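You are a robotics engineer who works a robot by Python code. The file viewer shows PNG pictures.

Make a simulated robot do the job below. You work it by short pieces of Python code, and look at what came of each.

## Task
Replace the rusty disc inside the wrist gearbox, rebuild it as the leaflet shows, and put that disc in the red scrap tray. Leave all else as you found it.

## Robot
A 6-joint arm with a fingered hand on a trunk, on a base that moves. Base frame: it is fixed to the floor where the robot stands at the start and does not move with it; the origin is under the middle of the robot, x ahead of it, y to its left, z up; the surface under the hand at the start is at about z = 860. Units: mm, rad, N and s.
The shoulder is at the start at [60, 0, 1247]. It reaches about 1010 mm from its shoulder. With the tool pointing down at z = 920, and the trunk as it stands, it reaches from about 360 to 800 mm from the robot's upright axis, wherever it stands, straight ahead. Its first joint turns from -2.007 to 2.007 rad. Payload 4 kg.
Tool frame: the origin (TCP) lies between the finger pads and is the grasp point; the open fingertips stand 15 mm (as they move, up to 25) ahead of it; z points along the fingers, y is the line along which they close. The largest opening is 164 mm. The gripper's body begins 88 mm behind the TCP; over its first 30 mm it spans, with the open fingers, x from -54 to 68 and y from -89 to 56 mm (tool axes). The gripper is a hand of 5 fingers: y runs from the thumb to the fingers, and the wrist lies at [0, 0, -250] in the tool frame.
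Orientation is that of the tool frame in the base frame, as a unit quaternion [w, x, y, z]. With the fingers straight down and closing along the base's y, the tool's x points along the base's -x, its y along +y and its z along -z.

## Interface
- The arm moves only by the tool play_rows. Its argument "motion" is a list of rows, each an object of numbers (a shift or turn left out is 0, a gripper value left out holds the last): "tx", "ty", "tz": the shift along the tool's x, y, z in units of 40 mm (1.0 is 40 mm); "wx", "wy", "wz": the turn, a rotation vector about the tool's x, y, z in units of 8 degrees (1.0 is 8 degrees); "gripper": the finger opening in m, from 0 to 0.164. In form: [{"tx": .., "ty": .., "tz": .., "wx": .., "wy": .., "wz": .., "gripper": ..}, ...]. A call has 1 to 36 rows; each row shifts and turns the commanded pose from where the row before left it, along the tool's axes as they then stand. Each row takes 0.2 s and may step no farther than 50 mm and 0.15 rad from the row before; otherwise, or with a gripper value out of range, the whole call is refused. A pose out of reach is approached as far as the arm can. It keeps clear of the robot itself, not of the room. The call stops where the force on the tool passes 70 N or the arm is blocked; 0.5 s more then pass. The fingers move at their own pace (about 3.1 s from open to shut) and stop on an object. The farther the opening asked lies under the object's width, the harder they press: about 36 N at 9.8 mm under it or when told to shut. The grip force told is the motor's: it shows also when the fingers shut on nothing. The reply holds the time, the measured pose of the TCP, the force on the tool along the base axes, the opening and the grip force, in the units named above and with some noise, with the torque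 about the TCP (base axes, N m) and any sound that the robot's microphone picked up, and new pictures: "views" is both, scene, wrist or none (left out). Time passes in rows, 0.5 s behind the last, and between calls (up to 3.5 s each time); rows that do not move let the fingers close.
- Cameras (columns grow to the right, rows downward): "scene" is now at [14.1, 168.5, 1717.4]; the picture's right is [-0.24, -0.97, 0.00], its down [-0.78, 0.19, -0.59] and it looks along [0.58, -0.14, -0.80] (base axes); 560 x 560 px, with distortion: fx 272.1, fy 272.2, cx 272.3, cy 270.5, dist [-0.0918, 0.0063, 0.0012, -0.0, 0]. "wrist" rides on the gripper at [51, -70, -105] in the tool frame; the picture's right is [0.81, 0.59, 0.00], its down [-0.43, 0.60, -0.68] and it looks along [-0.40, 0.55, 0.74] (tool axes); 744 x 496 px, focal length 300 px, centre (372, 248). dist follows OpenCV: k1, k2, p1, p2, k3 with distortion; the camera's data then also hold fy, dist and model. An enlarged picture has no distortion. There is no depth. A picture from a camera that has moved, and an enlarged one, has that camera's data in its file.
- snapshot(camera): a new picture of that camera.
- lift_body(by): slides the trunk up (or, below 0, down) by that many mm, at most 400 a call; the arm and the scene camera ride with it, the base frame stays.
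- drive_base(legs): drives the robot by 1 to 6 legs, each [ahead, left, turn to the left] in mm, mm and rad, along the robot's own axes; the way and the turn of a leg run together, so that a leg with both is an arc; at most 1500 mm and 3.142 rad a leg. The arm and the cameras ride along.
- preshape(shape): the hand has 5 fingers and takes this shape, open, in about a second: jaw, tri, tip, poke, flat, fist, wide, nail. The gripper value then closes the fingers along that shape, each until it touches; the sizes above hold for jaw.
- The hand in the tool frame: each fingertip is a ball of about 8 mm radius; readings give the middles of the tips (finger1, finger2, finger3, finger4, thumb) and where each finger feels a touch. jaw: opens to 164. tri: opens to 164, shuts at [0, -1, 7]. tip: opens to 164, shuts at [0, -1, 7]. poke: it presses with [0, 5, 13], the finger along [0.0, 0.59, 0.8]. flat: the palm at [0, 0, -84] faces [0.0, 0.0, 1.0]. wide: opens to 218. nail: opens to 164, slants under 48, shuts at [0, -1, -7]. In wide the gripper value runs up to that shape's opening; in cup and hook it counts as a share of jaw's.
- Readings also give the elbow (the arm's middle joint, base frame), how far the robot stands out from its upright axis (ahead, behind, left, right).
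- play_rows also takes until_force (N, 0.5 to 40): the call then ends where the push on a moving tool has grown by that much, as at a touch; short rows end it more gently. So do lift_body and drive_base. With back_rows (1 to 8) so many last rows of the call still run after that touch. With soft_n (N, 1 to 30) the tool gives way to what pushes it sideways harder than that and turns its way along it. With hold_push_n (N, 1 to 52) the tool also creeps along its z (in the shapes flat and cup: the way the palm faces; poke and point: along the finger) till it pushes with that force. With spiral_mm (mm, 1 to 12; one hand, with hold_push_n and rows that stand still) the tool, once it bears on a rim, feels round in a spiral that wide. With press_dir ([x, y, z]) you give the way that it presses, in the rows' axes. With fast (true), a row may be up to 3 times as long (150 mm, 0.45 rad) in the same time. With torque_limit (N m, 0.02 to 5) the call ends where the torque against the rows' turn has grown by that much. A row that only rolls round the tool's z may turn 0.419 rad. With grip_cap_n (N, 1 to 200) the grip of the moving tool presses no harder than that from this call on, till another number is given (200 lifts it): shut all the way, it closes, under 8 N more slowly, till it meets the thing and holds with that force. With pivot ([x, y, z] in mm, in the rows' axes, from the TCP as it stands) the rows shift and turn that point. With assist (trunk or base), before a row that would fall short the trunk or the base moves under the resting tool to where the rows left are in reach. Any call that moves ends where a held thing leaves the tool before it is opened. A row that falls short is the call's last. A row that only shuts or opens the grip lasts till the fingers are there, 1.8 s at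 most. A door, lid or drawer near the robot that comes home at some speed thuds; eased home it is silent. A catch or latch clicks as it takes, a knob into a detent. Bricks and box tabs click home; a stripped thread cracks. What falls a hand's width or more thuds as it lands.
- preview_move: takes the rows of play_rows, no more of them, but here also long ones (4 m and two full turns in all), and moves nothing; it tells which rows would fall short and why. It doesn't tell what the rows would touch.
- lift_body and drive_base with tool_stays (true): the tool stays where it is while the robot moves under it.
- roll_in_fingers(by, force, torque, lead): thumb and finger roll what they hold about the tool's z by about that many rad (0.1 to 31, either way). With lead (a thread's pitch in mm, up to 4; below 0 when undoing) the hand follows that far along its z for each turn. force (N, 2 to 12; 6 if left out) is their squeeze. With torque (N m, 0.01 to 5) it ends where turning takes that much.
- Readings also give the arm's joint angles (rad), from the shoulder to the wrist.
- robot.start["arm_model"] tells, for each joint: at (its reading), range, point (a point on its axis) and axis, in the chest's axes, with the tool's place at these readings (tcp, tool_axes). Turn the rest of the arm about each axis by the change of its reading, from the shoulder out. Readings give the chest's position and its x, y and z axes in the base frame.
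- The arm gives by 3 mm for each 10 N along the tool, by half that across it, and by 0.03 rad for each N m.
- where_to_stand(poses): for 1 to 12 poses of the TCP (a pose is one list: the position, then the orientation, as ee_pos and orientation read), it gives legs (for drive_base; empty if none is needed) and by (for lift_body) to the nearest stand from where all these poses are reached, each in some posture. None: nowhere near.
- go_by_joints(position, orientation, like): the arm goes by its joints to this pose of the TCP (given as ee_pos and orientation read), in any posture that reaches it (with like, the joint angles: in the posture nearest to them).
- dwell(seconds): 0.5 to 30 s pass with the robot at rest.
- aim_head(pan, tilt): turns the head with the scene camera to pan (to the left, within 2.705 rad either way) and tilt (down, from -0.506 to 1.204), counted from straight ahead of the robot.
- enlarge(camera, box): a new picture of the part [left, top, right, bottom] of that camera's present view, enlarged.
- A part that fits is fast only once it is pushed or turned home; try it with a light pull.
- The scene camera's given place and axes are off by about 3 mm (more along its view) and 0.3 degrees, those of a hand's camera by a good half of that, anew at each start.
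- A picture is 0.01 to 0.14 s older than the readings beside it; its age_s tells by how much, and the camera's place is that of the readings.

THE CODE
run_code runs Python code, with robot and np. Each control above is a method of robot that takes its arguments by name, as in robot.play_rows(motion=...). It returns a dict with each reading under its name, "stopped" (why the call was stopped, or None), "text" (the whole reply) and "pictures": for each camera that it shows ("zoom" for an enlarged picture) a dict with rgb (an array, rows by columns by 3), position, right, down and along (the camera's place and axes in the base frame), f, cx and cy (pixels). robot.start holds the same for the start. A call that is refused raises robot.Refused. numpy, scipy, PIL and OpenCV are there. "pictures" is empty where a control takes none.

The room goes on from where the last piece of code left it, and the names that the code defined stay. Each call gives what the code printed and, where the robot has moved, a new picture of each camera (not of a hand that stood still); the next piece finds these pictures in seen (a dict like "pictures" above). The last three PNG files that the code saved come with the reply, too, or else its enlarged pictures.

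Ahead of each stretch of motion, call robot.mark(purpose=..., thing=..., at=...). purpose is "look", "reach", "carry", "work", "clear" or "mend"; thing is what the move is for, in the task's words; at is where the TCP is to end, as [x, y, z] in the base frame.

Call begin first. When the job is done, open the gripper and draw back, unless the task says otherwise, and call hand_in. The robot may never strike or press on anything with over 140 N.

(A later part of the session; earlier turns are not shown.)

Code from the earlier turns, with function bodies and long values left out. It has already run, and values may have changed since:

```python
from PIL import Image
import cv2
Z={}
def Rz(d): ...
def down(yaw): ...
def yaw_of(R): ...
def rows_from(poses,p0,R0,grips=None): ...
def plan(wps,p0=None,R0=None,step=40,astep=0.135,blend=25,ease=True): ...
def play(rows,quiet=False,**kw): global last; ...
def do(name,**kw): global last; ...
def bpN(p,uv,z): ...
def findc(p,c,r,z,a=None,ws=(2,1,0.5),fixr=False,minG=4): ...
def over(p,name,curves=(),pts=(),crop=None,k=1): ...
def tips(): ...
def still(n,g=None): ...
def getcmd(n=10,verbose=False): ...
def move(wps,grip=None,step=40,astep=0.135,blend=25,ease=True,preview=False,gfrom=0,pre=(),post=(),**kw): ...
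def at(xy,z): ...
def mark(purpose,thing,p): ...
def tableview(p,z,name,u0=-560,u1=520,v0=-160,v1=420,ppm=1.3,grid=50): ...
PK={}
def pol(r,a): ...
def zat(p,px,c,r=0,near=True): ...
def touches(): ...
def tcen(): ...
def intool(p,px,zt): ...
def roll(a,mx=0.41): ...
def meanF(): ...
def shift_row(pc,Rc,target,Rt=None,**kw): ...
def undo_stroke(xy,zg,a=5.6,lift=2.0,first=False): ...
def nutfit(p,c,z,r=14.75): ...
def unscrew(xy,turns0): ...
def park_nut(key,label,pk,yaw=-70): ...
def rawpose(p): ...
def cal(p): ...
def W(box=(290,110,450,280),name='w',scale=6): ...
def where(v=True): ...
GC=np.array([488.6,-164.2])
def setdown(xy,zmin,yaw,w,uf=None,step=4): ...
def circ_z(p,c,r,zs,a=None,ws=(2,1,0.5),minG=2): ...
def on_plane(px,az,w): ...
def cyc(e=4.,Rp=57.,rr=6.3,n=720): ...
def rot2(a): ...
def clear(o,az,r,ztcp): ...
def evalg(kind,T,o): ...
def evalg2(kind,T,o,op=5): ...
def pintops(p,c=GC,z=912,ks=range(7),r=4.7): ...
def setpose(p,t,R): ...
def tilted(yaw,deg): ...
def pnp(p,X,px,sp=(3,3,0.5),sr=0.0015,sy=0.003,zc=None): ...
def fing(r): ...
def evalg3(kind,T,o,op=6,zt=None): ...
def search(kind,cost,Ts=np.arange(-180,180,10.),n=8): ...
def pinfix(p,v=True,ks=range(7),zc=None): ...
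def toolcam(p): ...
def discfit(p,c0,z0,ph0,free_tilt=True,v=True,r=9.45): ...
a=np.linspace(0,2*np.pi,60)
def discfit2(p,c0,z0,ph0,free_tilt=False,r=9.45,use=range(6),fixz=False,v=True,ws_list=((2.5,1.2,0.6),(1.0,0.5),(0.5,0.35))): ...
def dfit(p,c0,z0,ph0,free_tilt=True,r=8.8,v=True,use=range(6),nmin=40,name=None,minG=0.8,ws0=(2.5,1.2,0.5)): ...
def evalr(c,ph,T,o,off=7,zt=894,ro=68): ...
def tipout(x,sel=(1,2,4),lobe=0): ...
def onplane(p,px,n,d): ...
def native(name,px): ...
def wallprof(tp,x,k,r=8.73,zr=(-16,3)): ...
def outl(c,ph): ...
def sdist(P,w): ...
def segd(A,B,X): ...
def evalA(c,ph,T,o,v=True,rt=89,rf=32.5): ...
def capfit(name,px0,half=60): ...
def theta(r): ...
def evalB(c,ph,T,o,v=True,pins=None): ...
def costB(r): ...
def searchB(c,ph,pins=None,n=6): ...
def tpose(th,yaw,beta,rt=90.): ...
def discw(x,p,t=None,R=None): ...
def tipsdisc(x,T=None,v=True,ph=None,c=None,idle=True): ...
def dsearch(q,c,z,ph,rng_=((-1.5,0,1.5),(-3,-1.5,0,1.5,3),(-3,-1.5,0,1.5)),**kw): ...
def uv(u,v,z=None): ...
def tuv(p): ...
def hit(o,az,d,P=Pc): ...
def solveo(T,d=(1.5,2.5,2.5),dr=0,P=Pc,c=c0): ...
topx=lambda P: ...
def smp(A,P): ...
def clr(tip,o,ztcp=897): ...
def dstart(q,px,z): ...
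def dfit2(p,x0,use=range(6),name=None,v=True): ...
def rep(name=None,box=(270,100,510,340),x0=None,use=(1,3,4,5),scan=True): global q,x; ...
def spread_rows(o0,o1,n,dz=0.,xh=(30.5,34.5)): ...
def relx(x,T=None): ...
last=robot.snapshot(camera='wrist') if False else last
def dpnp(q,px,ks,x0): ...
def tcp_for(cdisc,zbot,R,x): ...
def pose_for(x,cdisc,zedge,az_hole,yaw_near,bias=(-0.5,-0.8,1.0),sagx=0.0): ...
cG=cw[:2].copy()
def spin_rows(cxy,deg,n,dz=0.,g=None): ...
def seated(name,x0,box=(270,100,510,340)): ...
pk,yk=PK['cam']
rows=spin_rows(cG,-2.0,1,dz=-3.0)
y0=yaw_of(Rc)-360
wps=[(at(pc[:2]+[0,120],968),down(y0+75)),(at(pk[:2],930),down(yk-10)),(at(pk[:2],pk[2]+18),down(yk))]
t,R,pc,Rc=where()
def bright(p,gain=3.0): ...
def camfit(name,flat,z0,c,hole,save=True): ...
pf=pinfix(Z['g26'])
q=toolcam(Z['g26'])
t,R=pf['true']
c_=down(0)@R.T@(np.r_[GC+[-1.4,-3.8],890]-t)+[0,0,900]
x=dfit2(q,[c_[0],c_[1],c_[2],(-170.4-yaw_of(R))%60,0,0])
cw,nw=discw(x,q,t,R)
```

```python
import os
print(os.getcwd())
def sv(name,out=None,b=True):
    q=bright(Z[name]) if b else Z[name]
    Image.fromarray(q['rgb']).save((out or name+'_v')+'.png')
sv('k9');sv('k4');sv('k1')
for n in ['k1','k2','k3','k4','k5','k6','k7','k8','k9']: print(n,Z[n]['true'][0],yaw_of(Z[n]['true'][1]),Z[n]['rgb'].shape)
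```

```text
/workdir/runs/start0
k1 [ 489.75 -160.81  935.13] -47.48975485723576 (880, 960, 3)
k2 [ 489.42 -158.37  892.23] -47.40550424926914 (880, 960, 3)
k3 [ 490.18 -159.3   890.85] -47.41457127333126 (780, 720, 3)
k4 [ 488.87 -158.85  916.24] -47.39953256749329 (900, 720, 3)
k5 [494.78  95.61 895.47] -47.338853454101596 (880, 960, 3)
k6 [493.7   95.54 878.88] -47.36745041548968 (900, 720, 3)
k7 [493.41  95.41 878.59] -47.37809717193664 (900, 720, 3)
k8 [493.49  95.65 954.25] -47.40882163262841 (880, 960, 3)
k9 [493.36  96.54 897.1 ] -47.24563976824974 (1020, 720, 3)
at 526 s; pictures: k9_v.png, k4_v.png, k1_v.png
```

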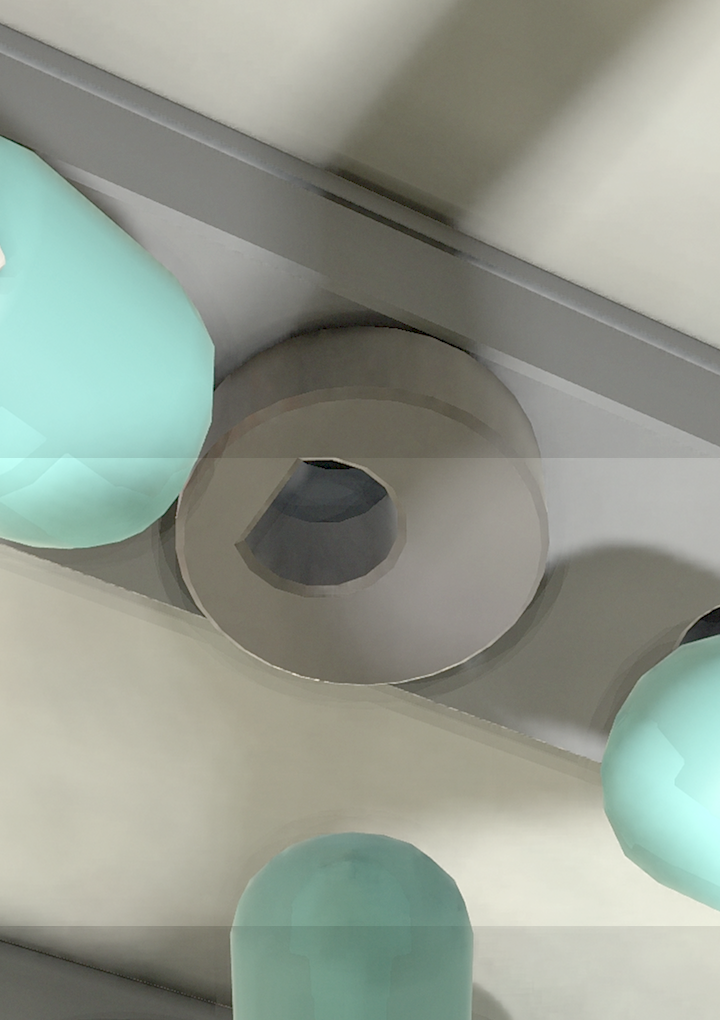

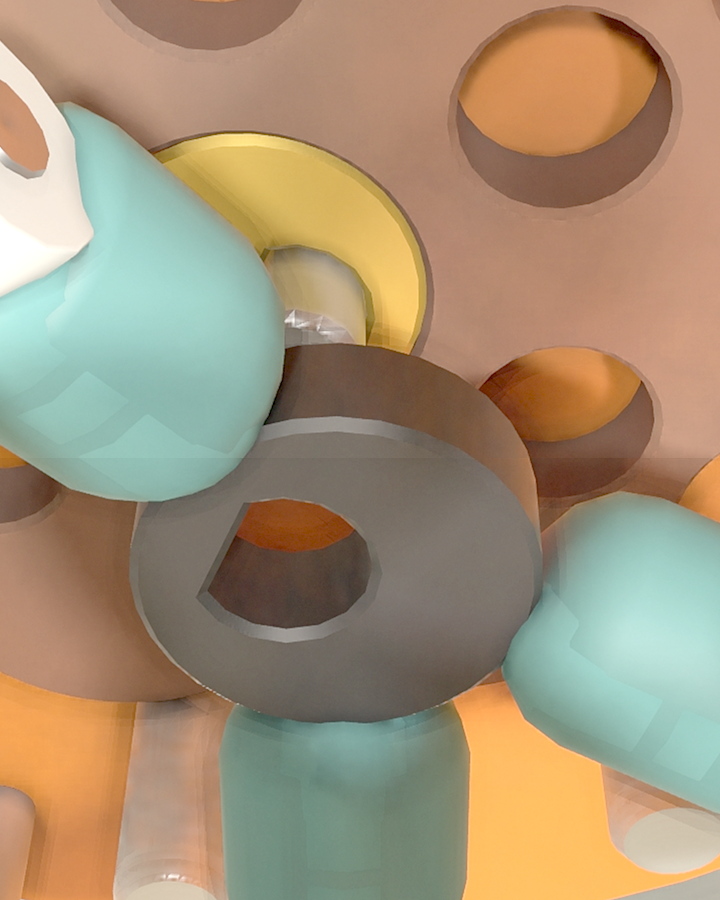

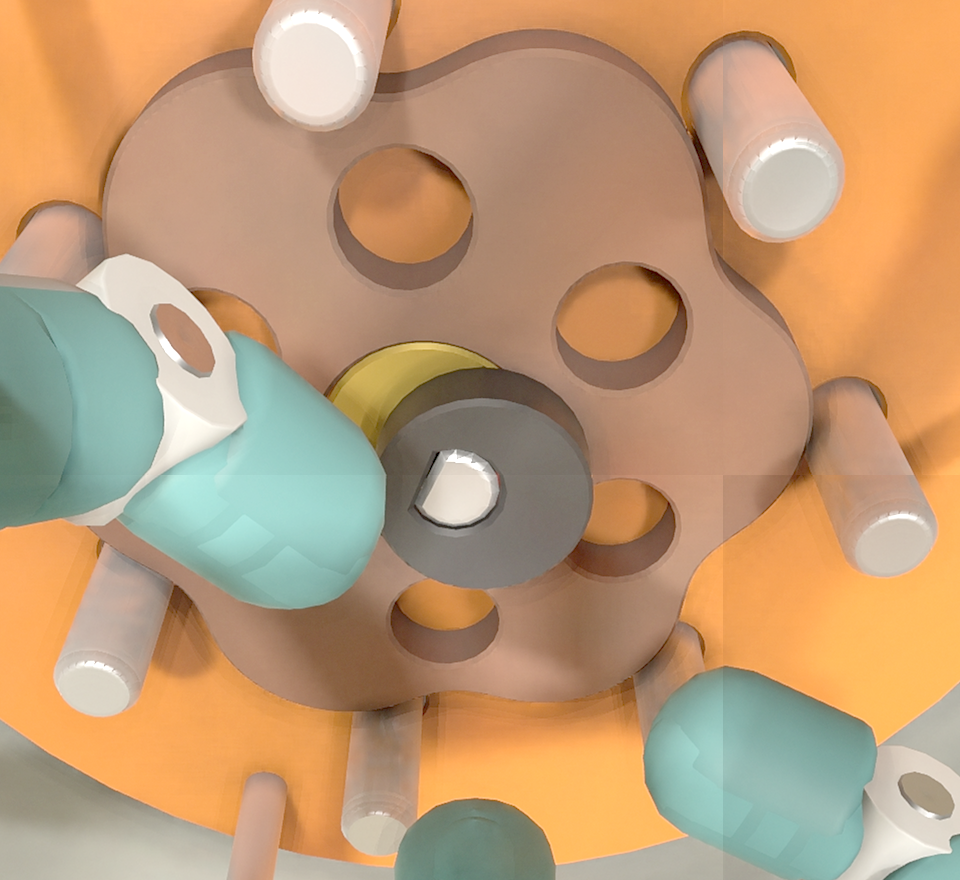

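```python
pc,Rc,_=getcmd()
camxy=pc[:2]+Rz(-47.4)[:2,:2]@np.array([-1.49,0.31])
YC=-53.5
tgt=camxy-Rz(YC)[:2,:2]@np.array([0.14,-0.62])
print(camxy,tgt)
mark('reach','black cam',at(tgt,879.2))
move([(at(tgt,889),down(YC)),(at(tgt,879.2),down(YC))],step=6,astep=0.06,blend=3,until_force=4)
print(touches())
W((310,150,430,300),'k10',6);sv('k10')
```

```text
[492.58  96.15] [493.    96.63]
{'stopped': None, 'time_s': 527.6, 'ee_pos': [494.5, 97.2, 879.1], 'force': [0.5, 0.1, 0.2], 'moment': [0.0, 0.02, 0.01], 'grip_width': 41.3, 'finger_force': 0.0, 'joint angles': [-0.67, 0.609, 0.0, 2.29, 0.003, 0.241, -0.307]} yaw -53.2 zaxis [  -0.3   -0.1 -100. ]
   > joints allow a turn about the tool's z of: [3.316, -2.618]
   > stops so far: 2, the hardest at 105 N
[None, None, None, None, None]
at 528 s; pictures: scene, wrist, k10.png, k10_v.png
```

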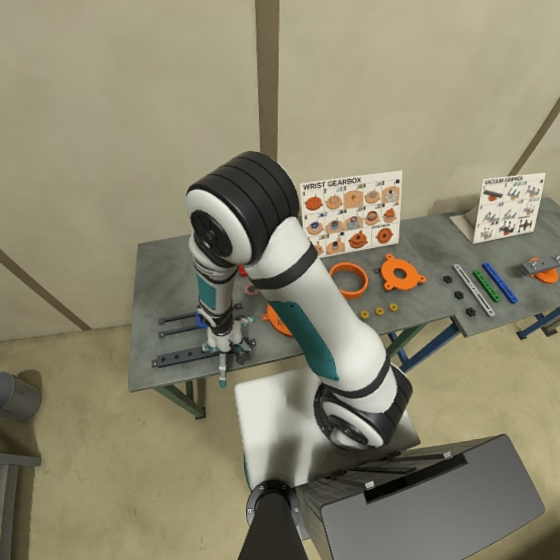

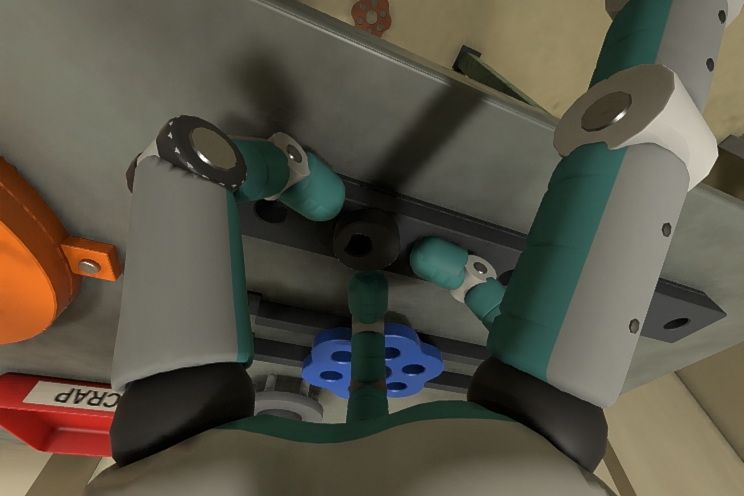

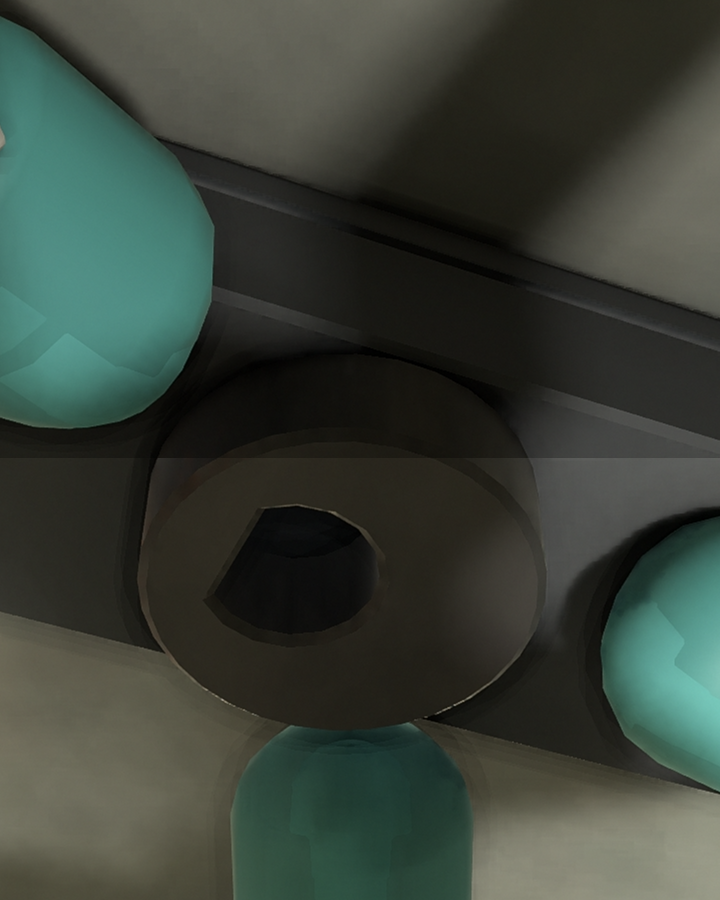

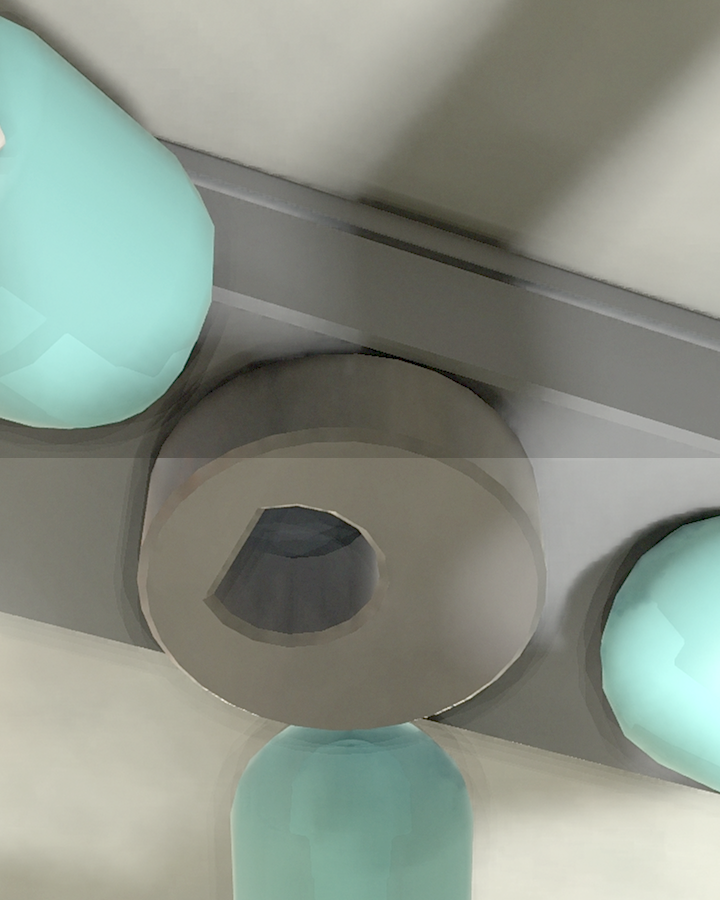

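```python
play([{'gripper':0.0}]+still(2),grip_cap_n=7)
print(touches(),tips())
W((310,150,430,300),'k11',6);sv('k11')
```

```text
{'stopped': None, 'time_s': 529.5, 'ee_pos': [494.3, 97.5, 878.7], 'force': [0.2, -0.4, 0.6], 'moment': [0.03, -0.03, 0.02], 'grip_width': 26.9, 'finger_force': 7.6, 'joint angles': [-0.67, 0.611, 0.0, 2.29, 0.005, 0.239, -0.307]} yaw -53.2 zaxis [   0.    0. -100.]
   > mean force: [0.05, -0.07, 0.29]
   > touch: [-, [8.5, 11.9, -7.4], [-8.9, 12.3, -6.9], -, [-1.4, -14.6, -8.0]]
   > joints allow a turn about the tool's z of: [3.316, -2.618]
   > stops so far: 2, the hardest at 105 N
[None, [8.5, 11.9, -7.4], [-8.9, 12.3, -6.9], None, [-1.4, -14.6, -8.0]] [[ 97.5 -31.5   1.3]
 [ 11.6  15.5  -8.1]
 [-12.3  17.2  -8.7]
 [-97.7 -32.3   0.8]
 [  0.6 -20.7  -7.9]]
at 529 s; pictures: scene, wrist, k11.png, k11_v.png
```

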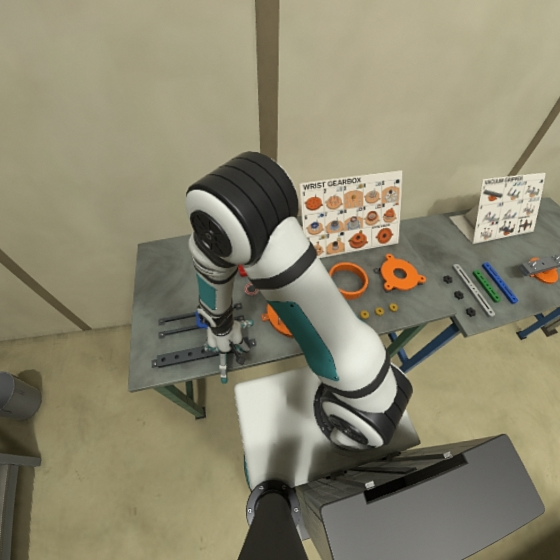

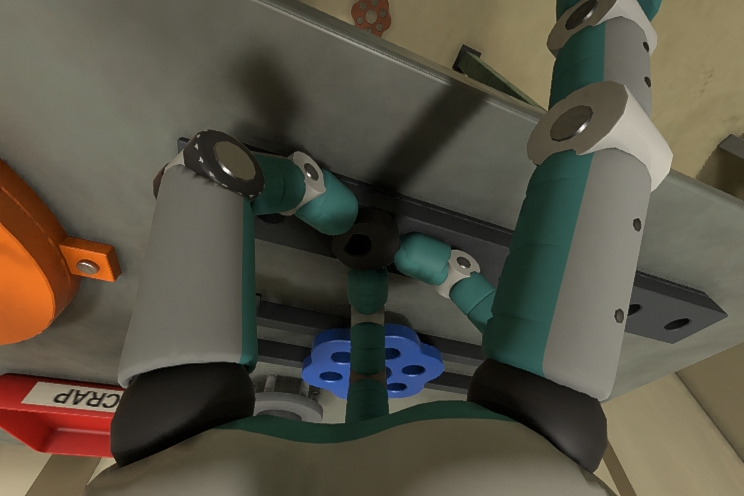

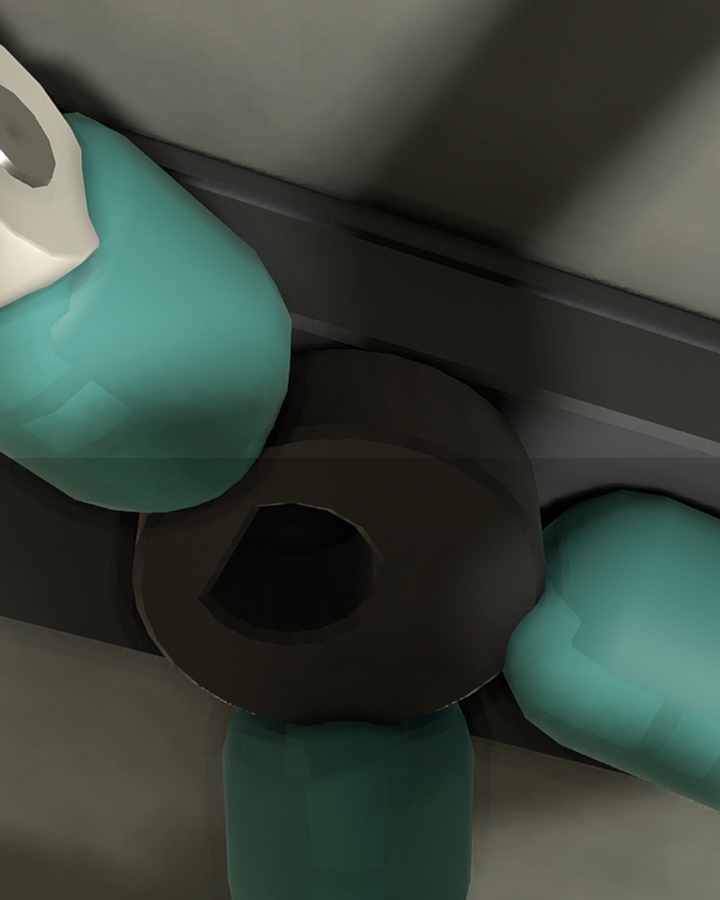

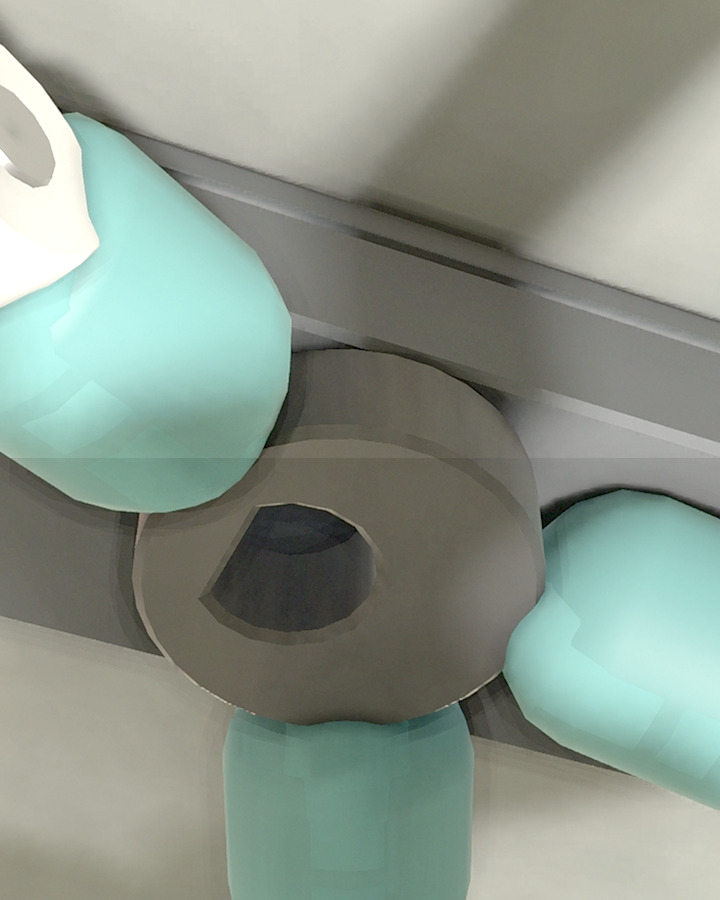

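```python
pc,Rc,_=getcmd()
camG=np.array([490.0,-159.6])
mark('carry','black cam',at(camG,890))
move([(at(pc,895),down(YC))],step=8,ease=False,preview=True)
ps1,p0,R0=plan([(at(pc,895),down(YC))],pc,Rc,step=8,ease=False)
ps2,_,_=plan([(at(pc,975),down(YC)),(at(camG,975),down(-47.5)),(at(camG,916),down(-47.5))],ps1[-1][0],ps1[-1][1],step=30,blend=22)
rows=rows_from(ps1+ps2,p0,R0)+still(2)
print(len(rows));play(rows)
print(touches())
W((310,150,430,300),'k12',6);sv('k12');sv('k4')
W((250,60,500,320),'k12w',4)
```

```text
2 every row is in reach
fingertips at the last pose, as now bent (base frame): [[411.0, 156.0, 894.0], [499.0, 116.0, 903.0], [514.0, 97.0, 903.0], [526.0, -1.0, 893.0], [477.0, 84.0, 903.0]]
19
{'stopped': None, 'time_s': 533.4, 'ee_pos': [490.0, -161.5, 915.5], 'force': [-0.2, 0.8, -1.4], 'moment': [-0.01, -0.05, 0.03], 'grip_width': 27.0, 'finger_force': 7.0, 'joint angles': [0.04, 0.506, 0.0, 2.309, -0.005, 0.33, -1.112]} yaw -47.3 zaxis [  -0.7   -0.1 -100. ]
   > mean force: [-0.11, 0.32, -0.51]
   > touch: [-, [8.9, 10.8, -7.7], [-9.3, 10.9, -8.3], -, [-0.5, -15.8, -7.8]]
   > joints allow a turn about the tool's z of: [4.014, -1.92]
   > stops so far: 2, the hardest at 105 N
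[None, [8.9, 10.8, -7.7], [-9.3, 10.9, -8.3], None, [-0.5, -15.8, -7.8]]
at 533 s; pictures: scene, wrist, k12_v.png, k4_v.png, k12w.png
```

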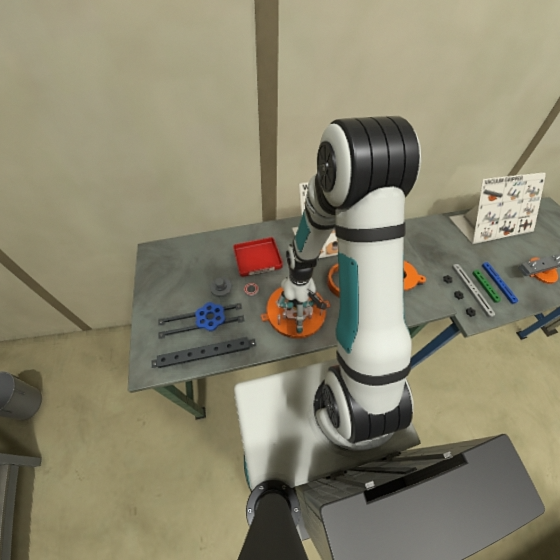

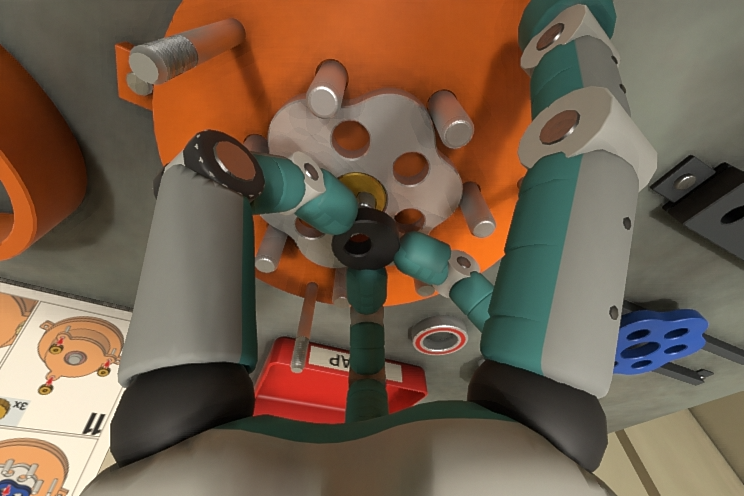

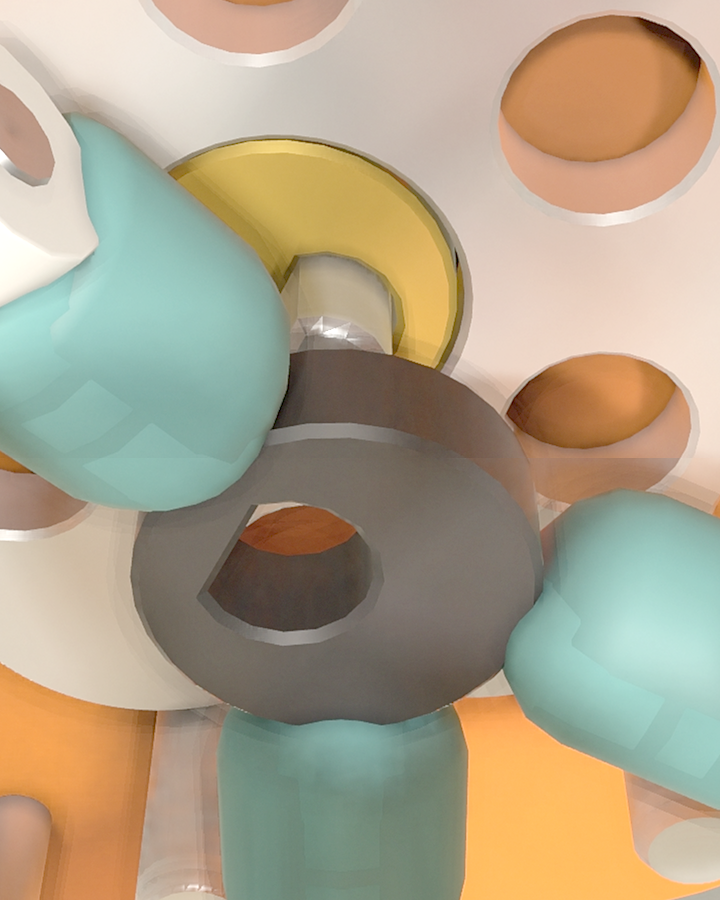

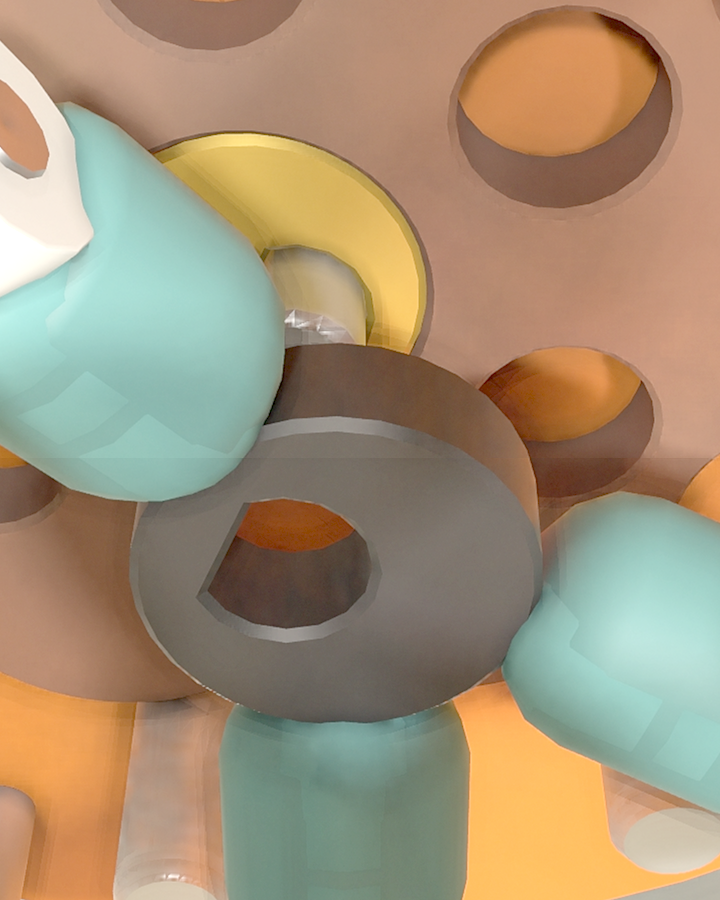

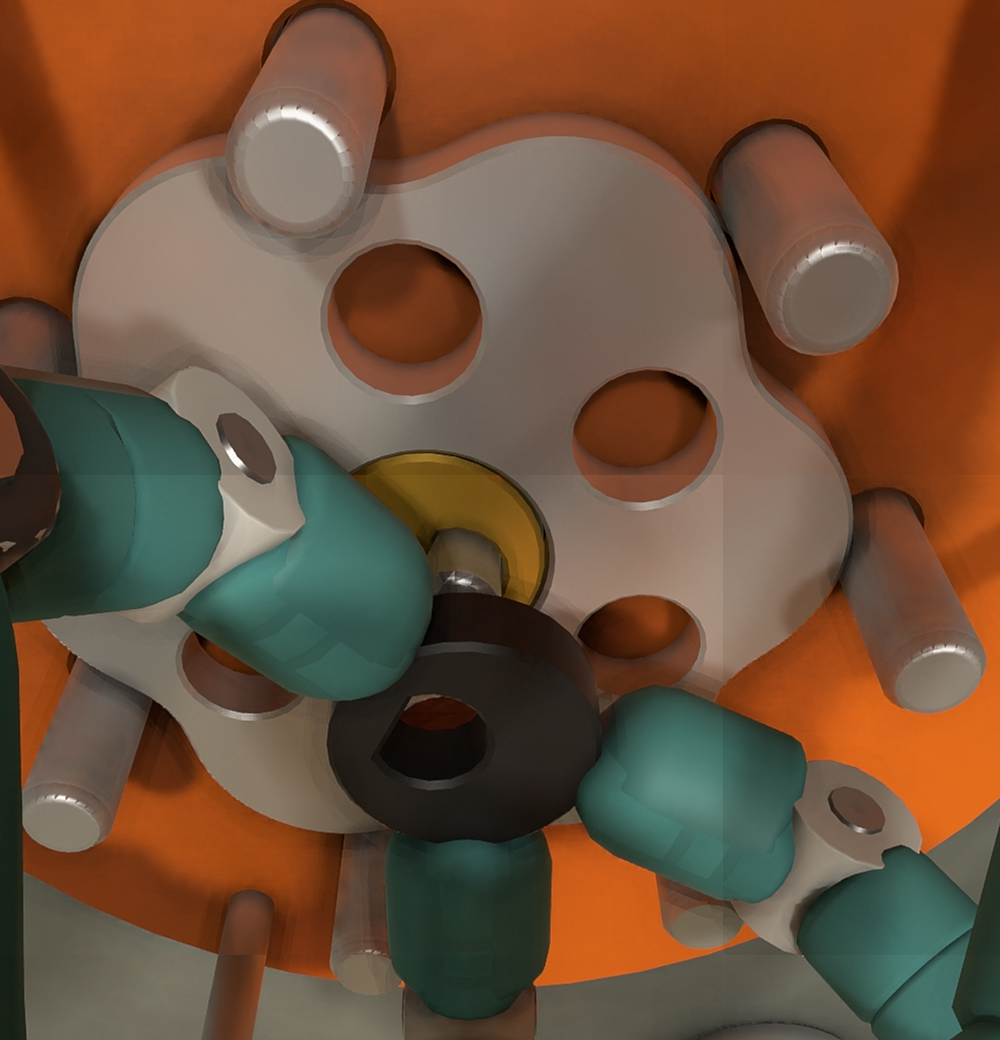

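```python
print(camfit('k4',[(246,497),(197,597)],909,(335,568),(290,570),save=False))
print(camfit('k12',[(252,501),(197,598)],909,(337,572),(290,573)))
pp=pinfix(Z['k12w'])
print(Z['k12']['true'][0],Z['k4']['true'][0],Z['k3']['true'][0])
# brass cam circle in each picture, in toolcam
for n,cpx in [('k4',(275,275)),('k12',(305,280))]:
    qq=bright(toolcam(Z[n]));z=900-(Z[n]['true'][0][2]-890.5)
    cc=bpN(qq,np.array(cpx,float),z)
    xo,uvo,qo=findc(qq,cc,15,z,a=np.arange(0,360,3.),ws=(2,1,0.5),minG=2)
    print(n,z,xo,qo)
    over(qq,n+'b',pts=[uvo])
```

```text
k4 outer [ 0.14 -0.62 15.1 ] (76, 83, 0.087) hole [ 2.13 -3.5 ] flat az tool -59.1 base -106.5
(array([ 0.14, -0.62, 15.1 ]), array([ 2.13, -3.5 ]), array([ 0.51, -0.86]))
k12 outer [ 0.35 -0.18 15.09] (76, 83, 0.102) hole [ 2.31 -3.26] flat az tool -61.7 base -109.0
(array([ 0.35, -0.18, 15.09]), array([ 2.31, -3.26]), array([ 0.47, -0.88]))
pinfix n=6 rms 0.18 [ 489.44 -162.04  914.83] rel [0.84 2.16] yaw -47.26 tilt [-0.61 -0.02] moved [-1.15 -0.74 -0.32]
[ 490.59 -161.3   915.15] [ 488.87 -158.85  916.24] [ 490.18 -159.3   890.85]
k4 874.2624855701337 [ 4.81 -7.38 14.67] (63, 64, 0.143)
k12 875.3529747922942 [ 2.01 -5.28 14.67] (43, 55, 0.168)
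at 533 s; pictures: k12o.png, k4b.png, k12b.png
```

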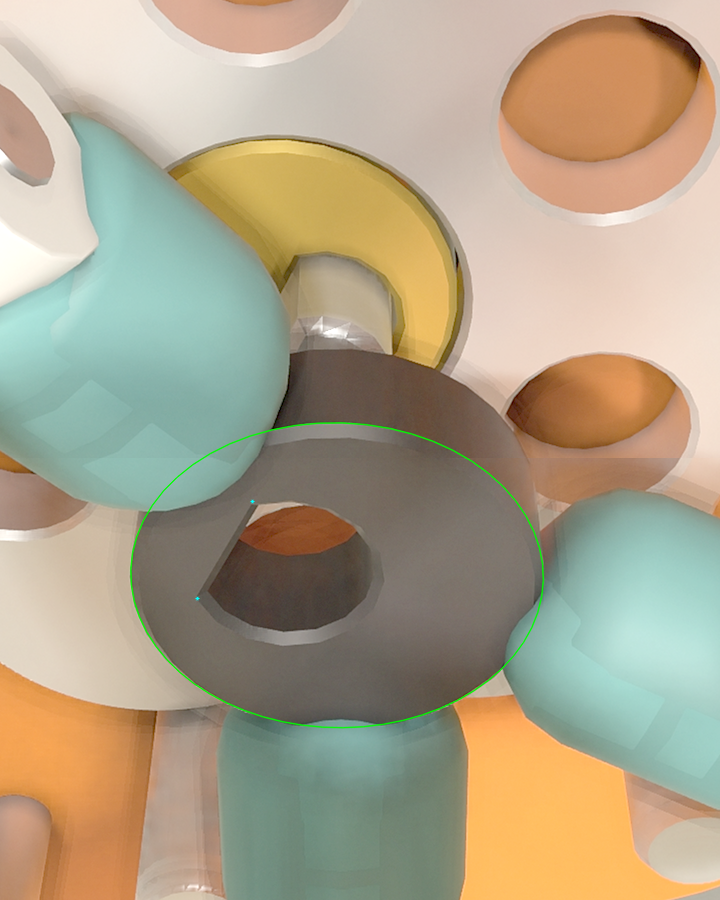

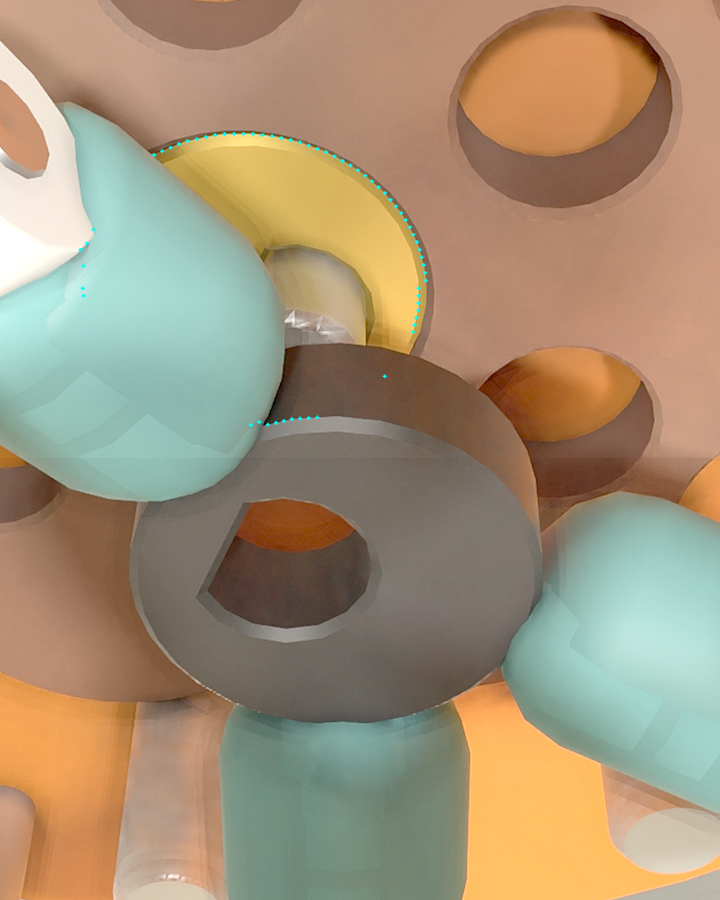

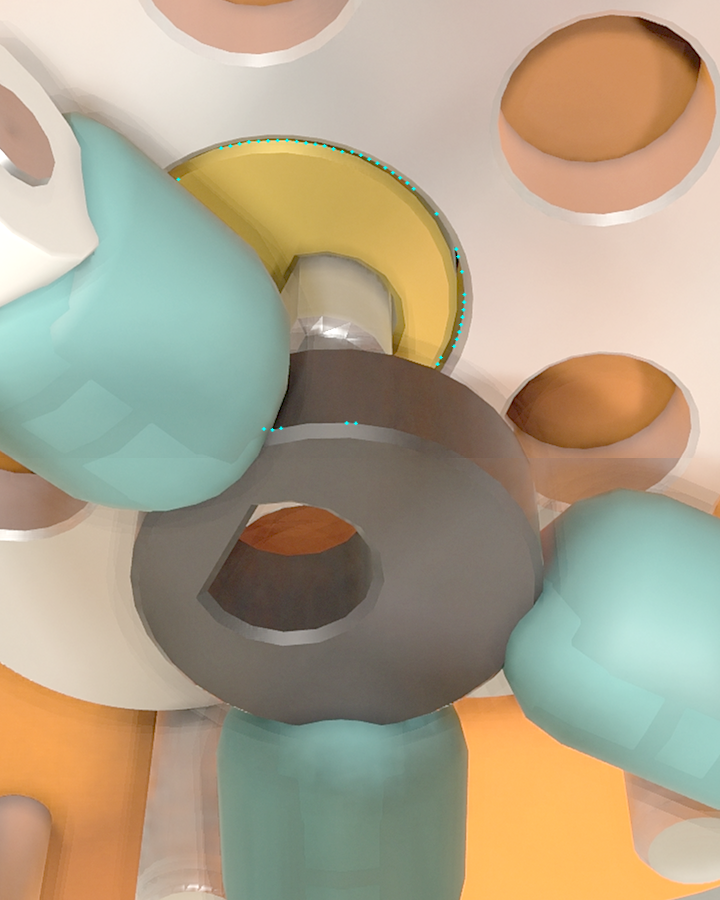

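```python
pc,Rc,_=getcmd(verbose=True)
t2=pc[:2]+np.array([-0.2,2.1])
mark('carry','black cam',at(t2,891))
move([(at(t2,906),down(-47.5)),(at(t2,891),down(-47.5))],step=3,blend=1,until_force=2.5)
print(touches())
W((310,150,430,300),'k13',6);sv('k13')
```

```text
cmd [ 489.95 -159.48  915.88] yaw -47.42 z [  -0.01    0.15 -100.  ] rms 0.28 10
{'stopped': "stopped in row 8: the force on the tool changed by as much as was asked; the commanded pose now lies on the row's line, as far along as the tool got", 'time_s': 535.6, 'ee_pos': [488.2, -158.2, 899.9], 'force': [0.4, -0.8, 0.4], 'moment': [0.0, 0.01, -0.03], 'grip_width': 27.0, 'finger_force': 6.7, 'joint angles': [0.031, 0.55, 0.0, 2.306, -0.005, 0.291, -1.101]} yaw -47.3 zaxis [  -0.7   -0.1 -100. ]
   > touch: [-, [7.9, 11.0, -8.3], [-9.8, 11.3, -7.9], -, [-1.4, -15.6, -8.0]]
   > joints allow a turn about the tool's z of: [4.014, -1.92]
   > stops so far: 2, the hardest at 105 N
   > stopped in row 8: the force on the tool changed by as much as was asked; the commanded pose now lies on the row's line, as far along as the tool got
[None, [7.9, 11.0, -8.3], [-9.8, 11.3, -7.9], None, [-1.4, -15.6, -8.0]]
at 536 s; pictures: scene, wrist, k13.png, k13_v.png
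```

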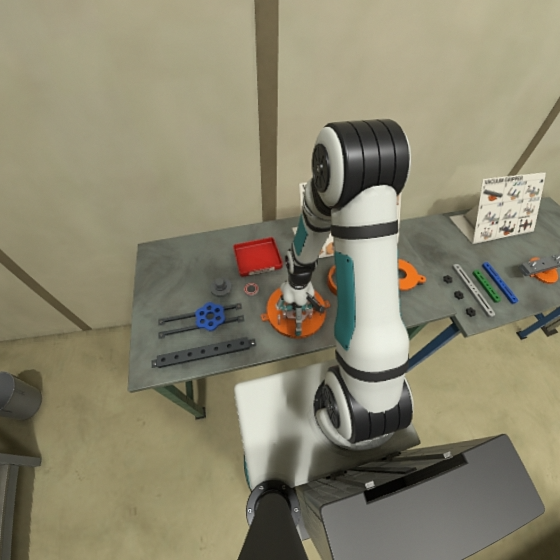

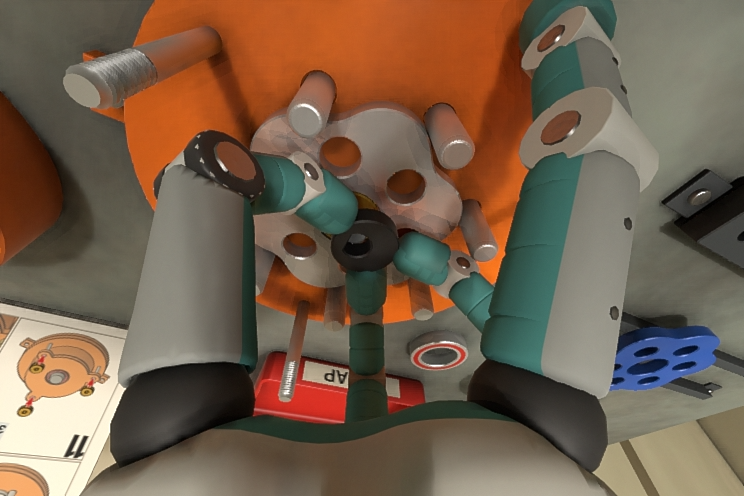

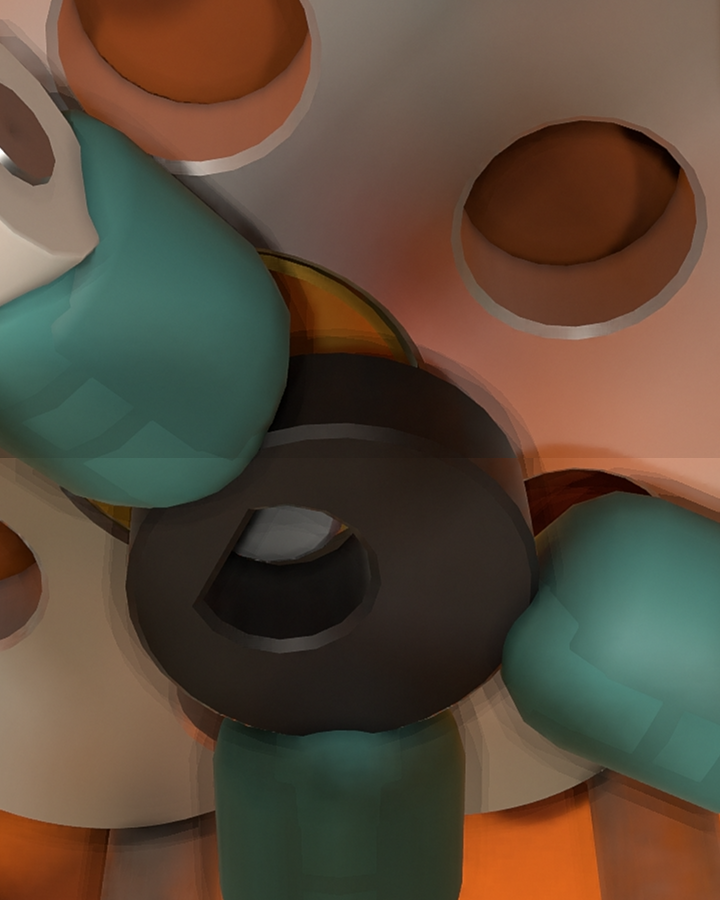

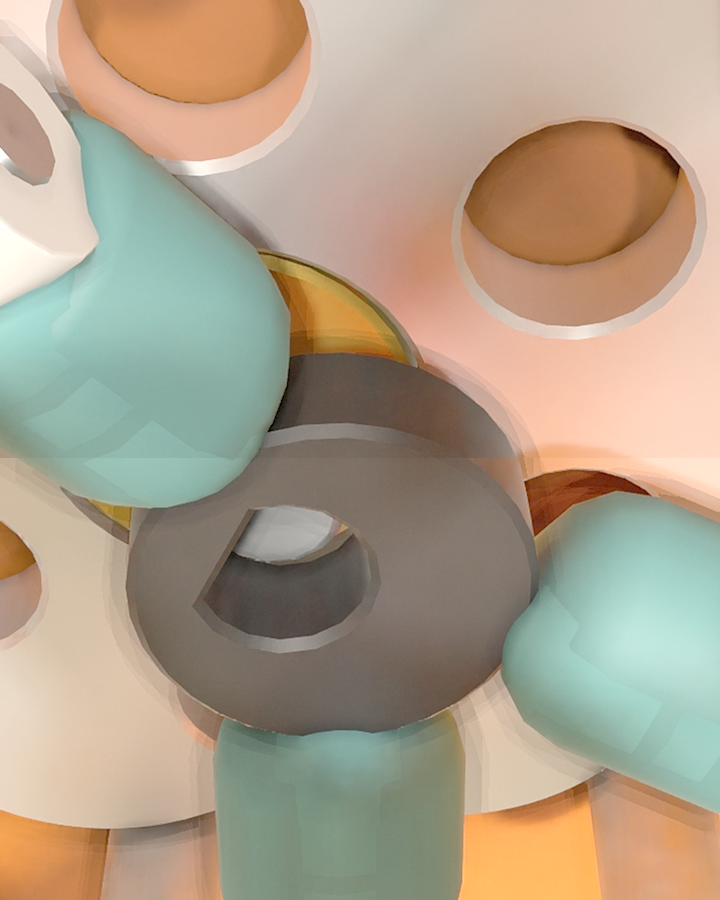

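```python
W((250,60,500,330),'k13w',4)
pp=pinfix(Z['k13w'])
print(Z['k13']['true'][0]); pc,Rc,_=getcmd(verbose=True)
print(camfit('k13',[(247,508),(193,606)],909.3,(332,578),(287,579),save=False))
qq=bright(toolcam(Z['k13']));z=900-(pp['true'][0][2]-890.5)
for cpx in [(235,415)]:
    cc=bpN(qq,np.array(cpx,float),z)
    xo,uvo,qo=findc(qq,cc,15,z,a=np.arange(0,360,3.),ws=(2,1,0.5),minG=2)
    print(z,xo,qo)
p=W((340,225,380,265),'k13z',18) if False else None
Image.fromarray(cv2.resize(qq['rgb'][460:680,160:420],None,fx=4,fy=4,interpolation=cv2.INTER_CUBIC)).save('k13z.png')
```

```text
pinfix n=5 rms 0.21 [ 488.24 -158.58  899.32] rel [-0.36  5.62] yaw -47.33 tilt [-0.55 -0.05] moved [ 0.07 -1.44 -0.17]
[ 488.17 -157.14  899.49]
cmd [ 489.57 -157.23  900.22] yaw -47.64 z [  -0.03   -0.01 -100.  ] rms 0.24 10
k13 outer [ 0.54 -0.43 15.21] (58, 71, 0.166) hole [ 2.67 -3.13] flat az tool -61.2 base -108.6
(array([ 0.54, -0.43, 15.21]), array([ 2.67, -3.13]), array([ 0.48, -0.88]))
891.1755168342937 [ 6.51 -6.73 16.04] (43, 58, 0.135)
at 536 s; pictures: scene, wrist, k13w.png, k13z.png
```

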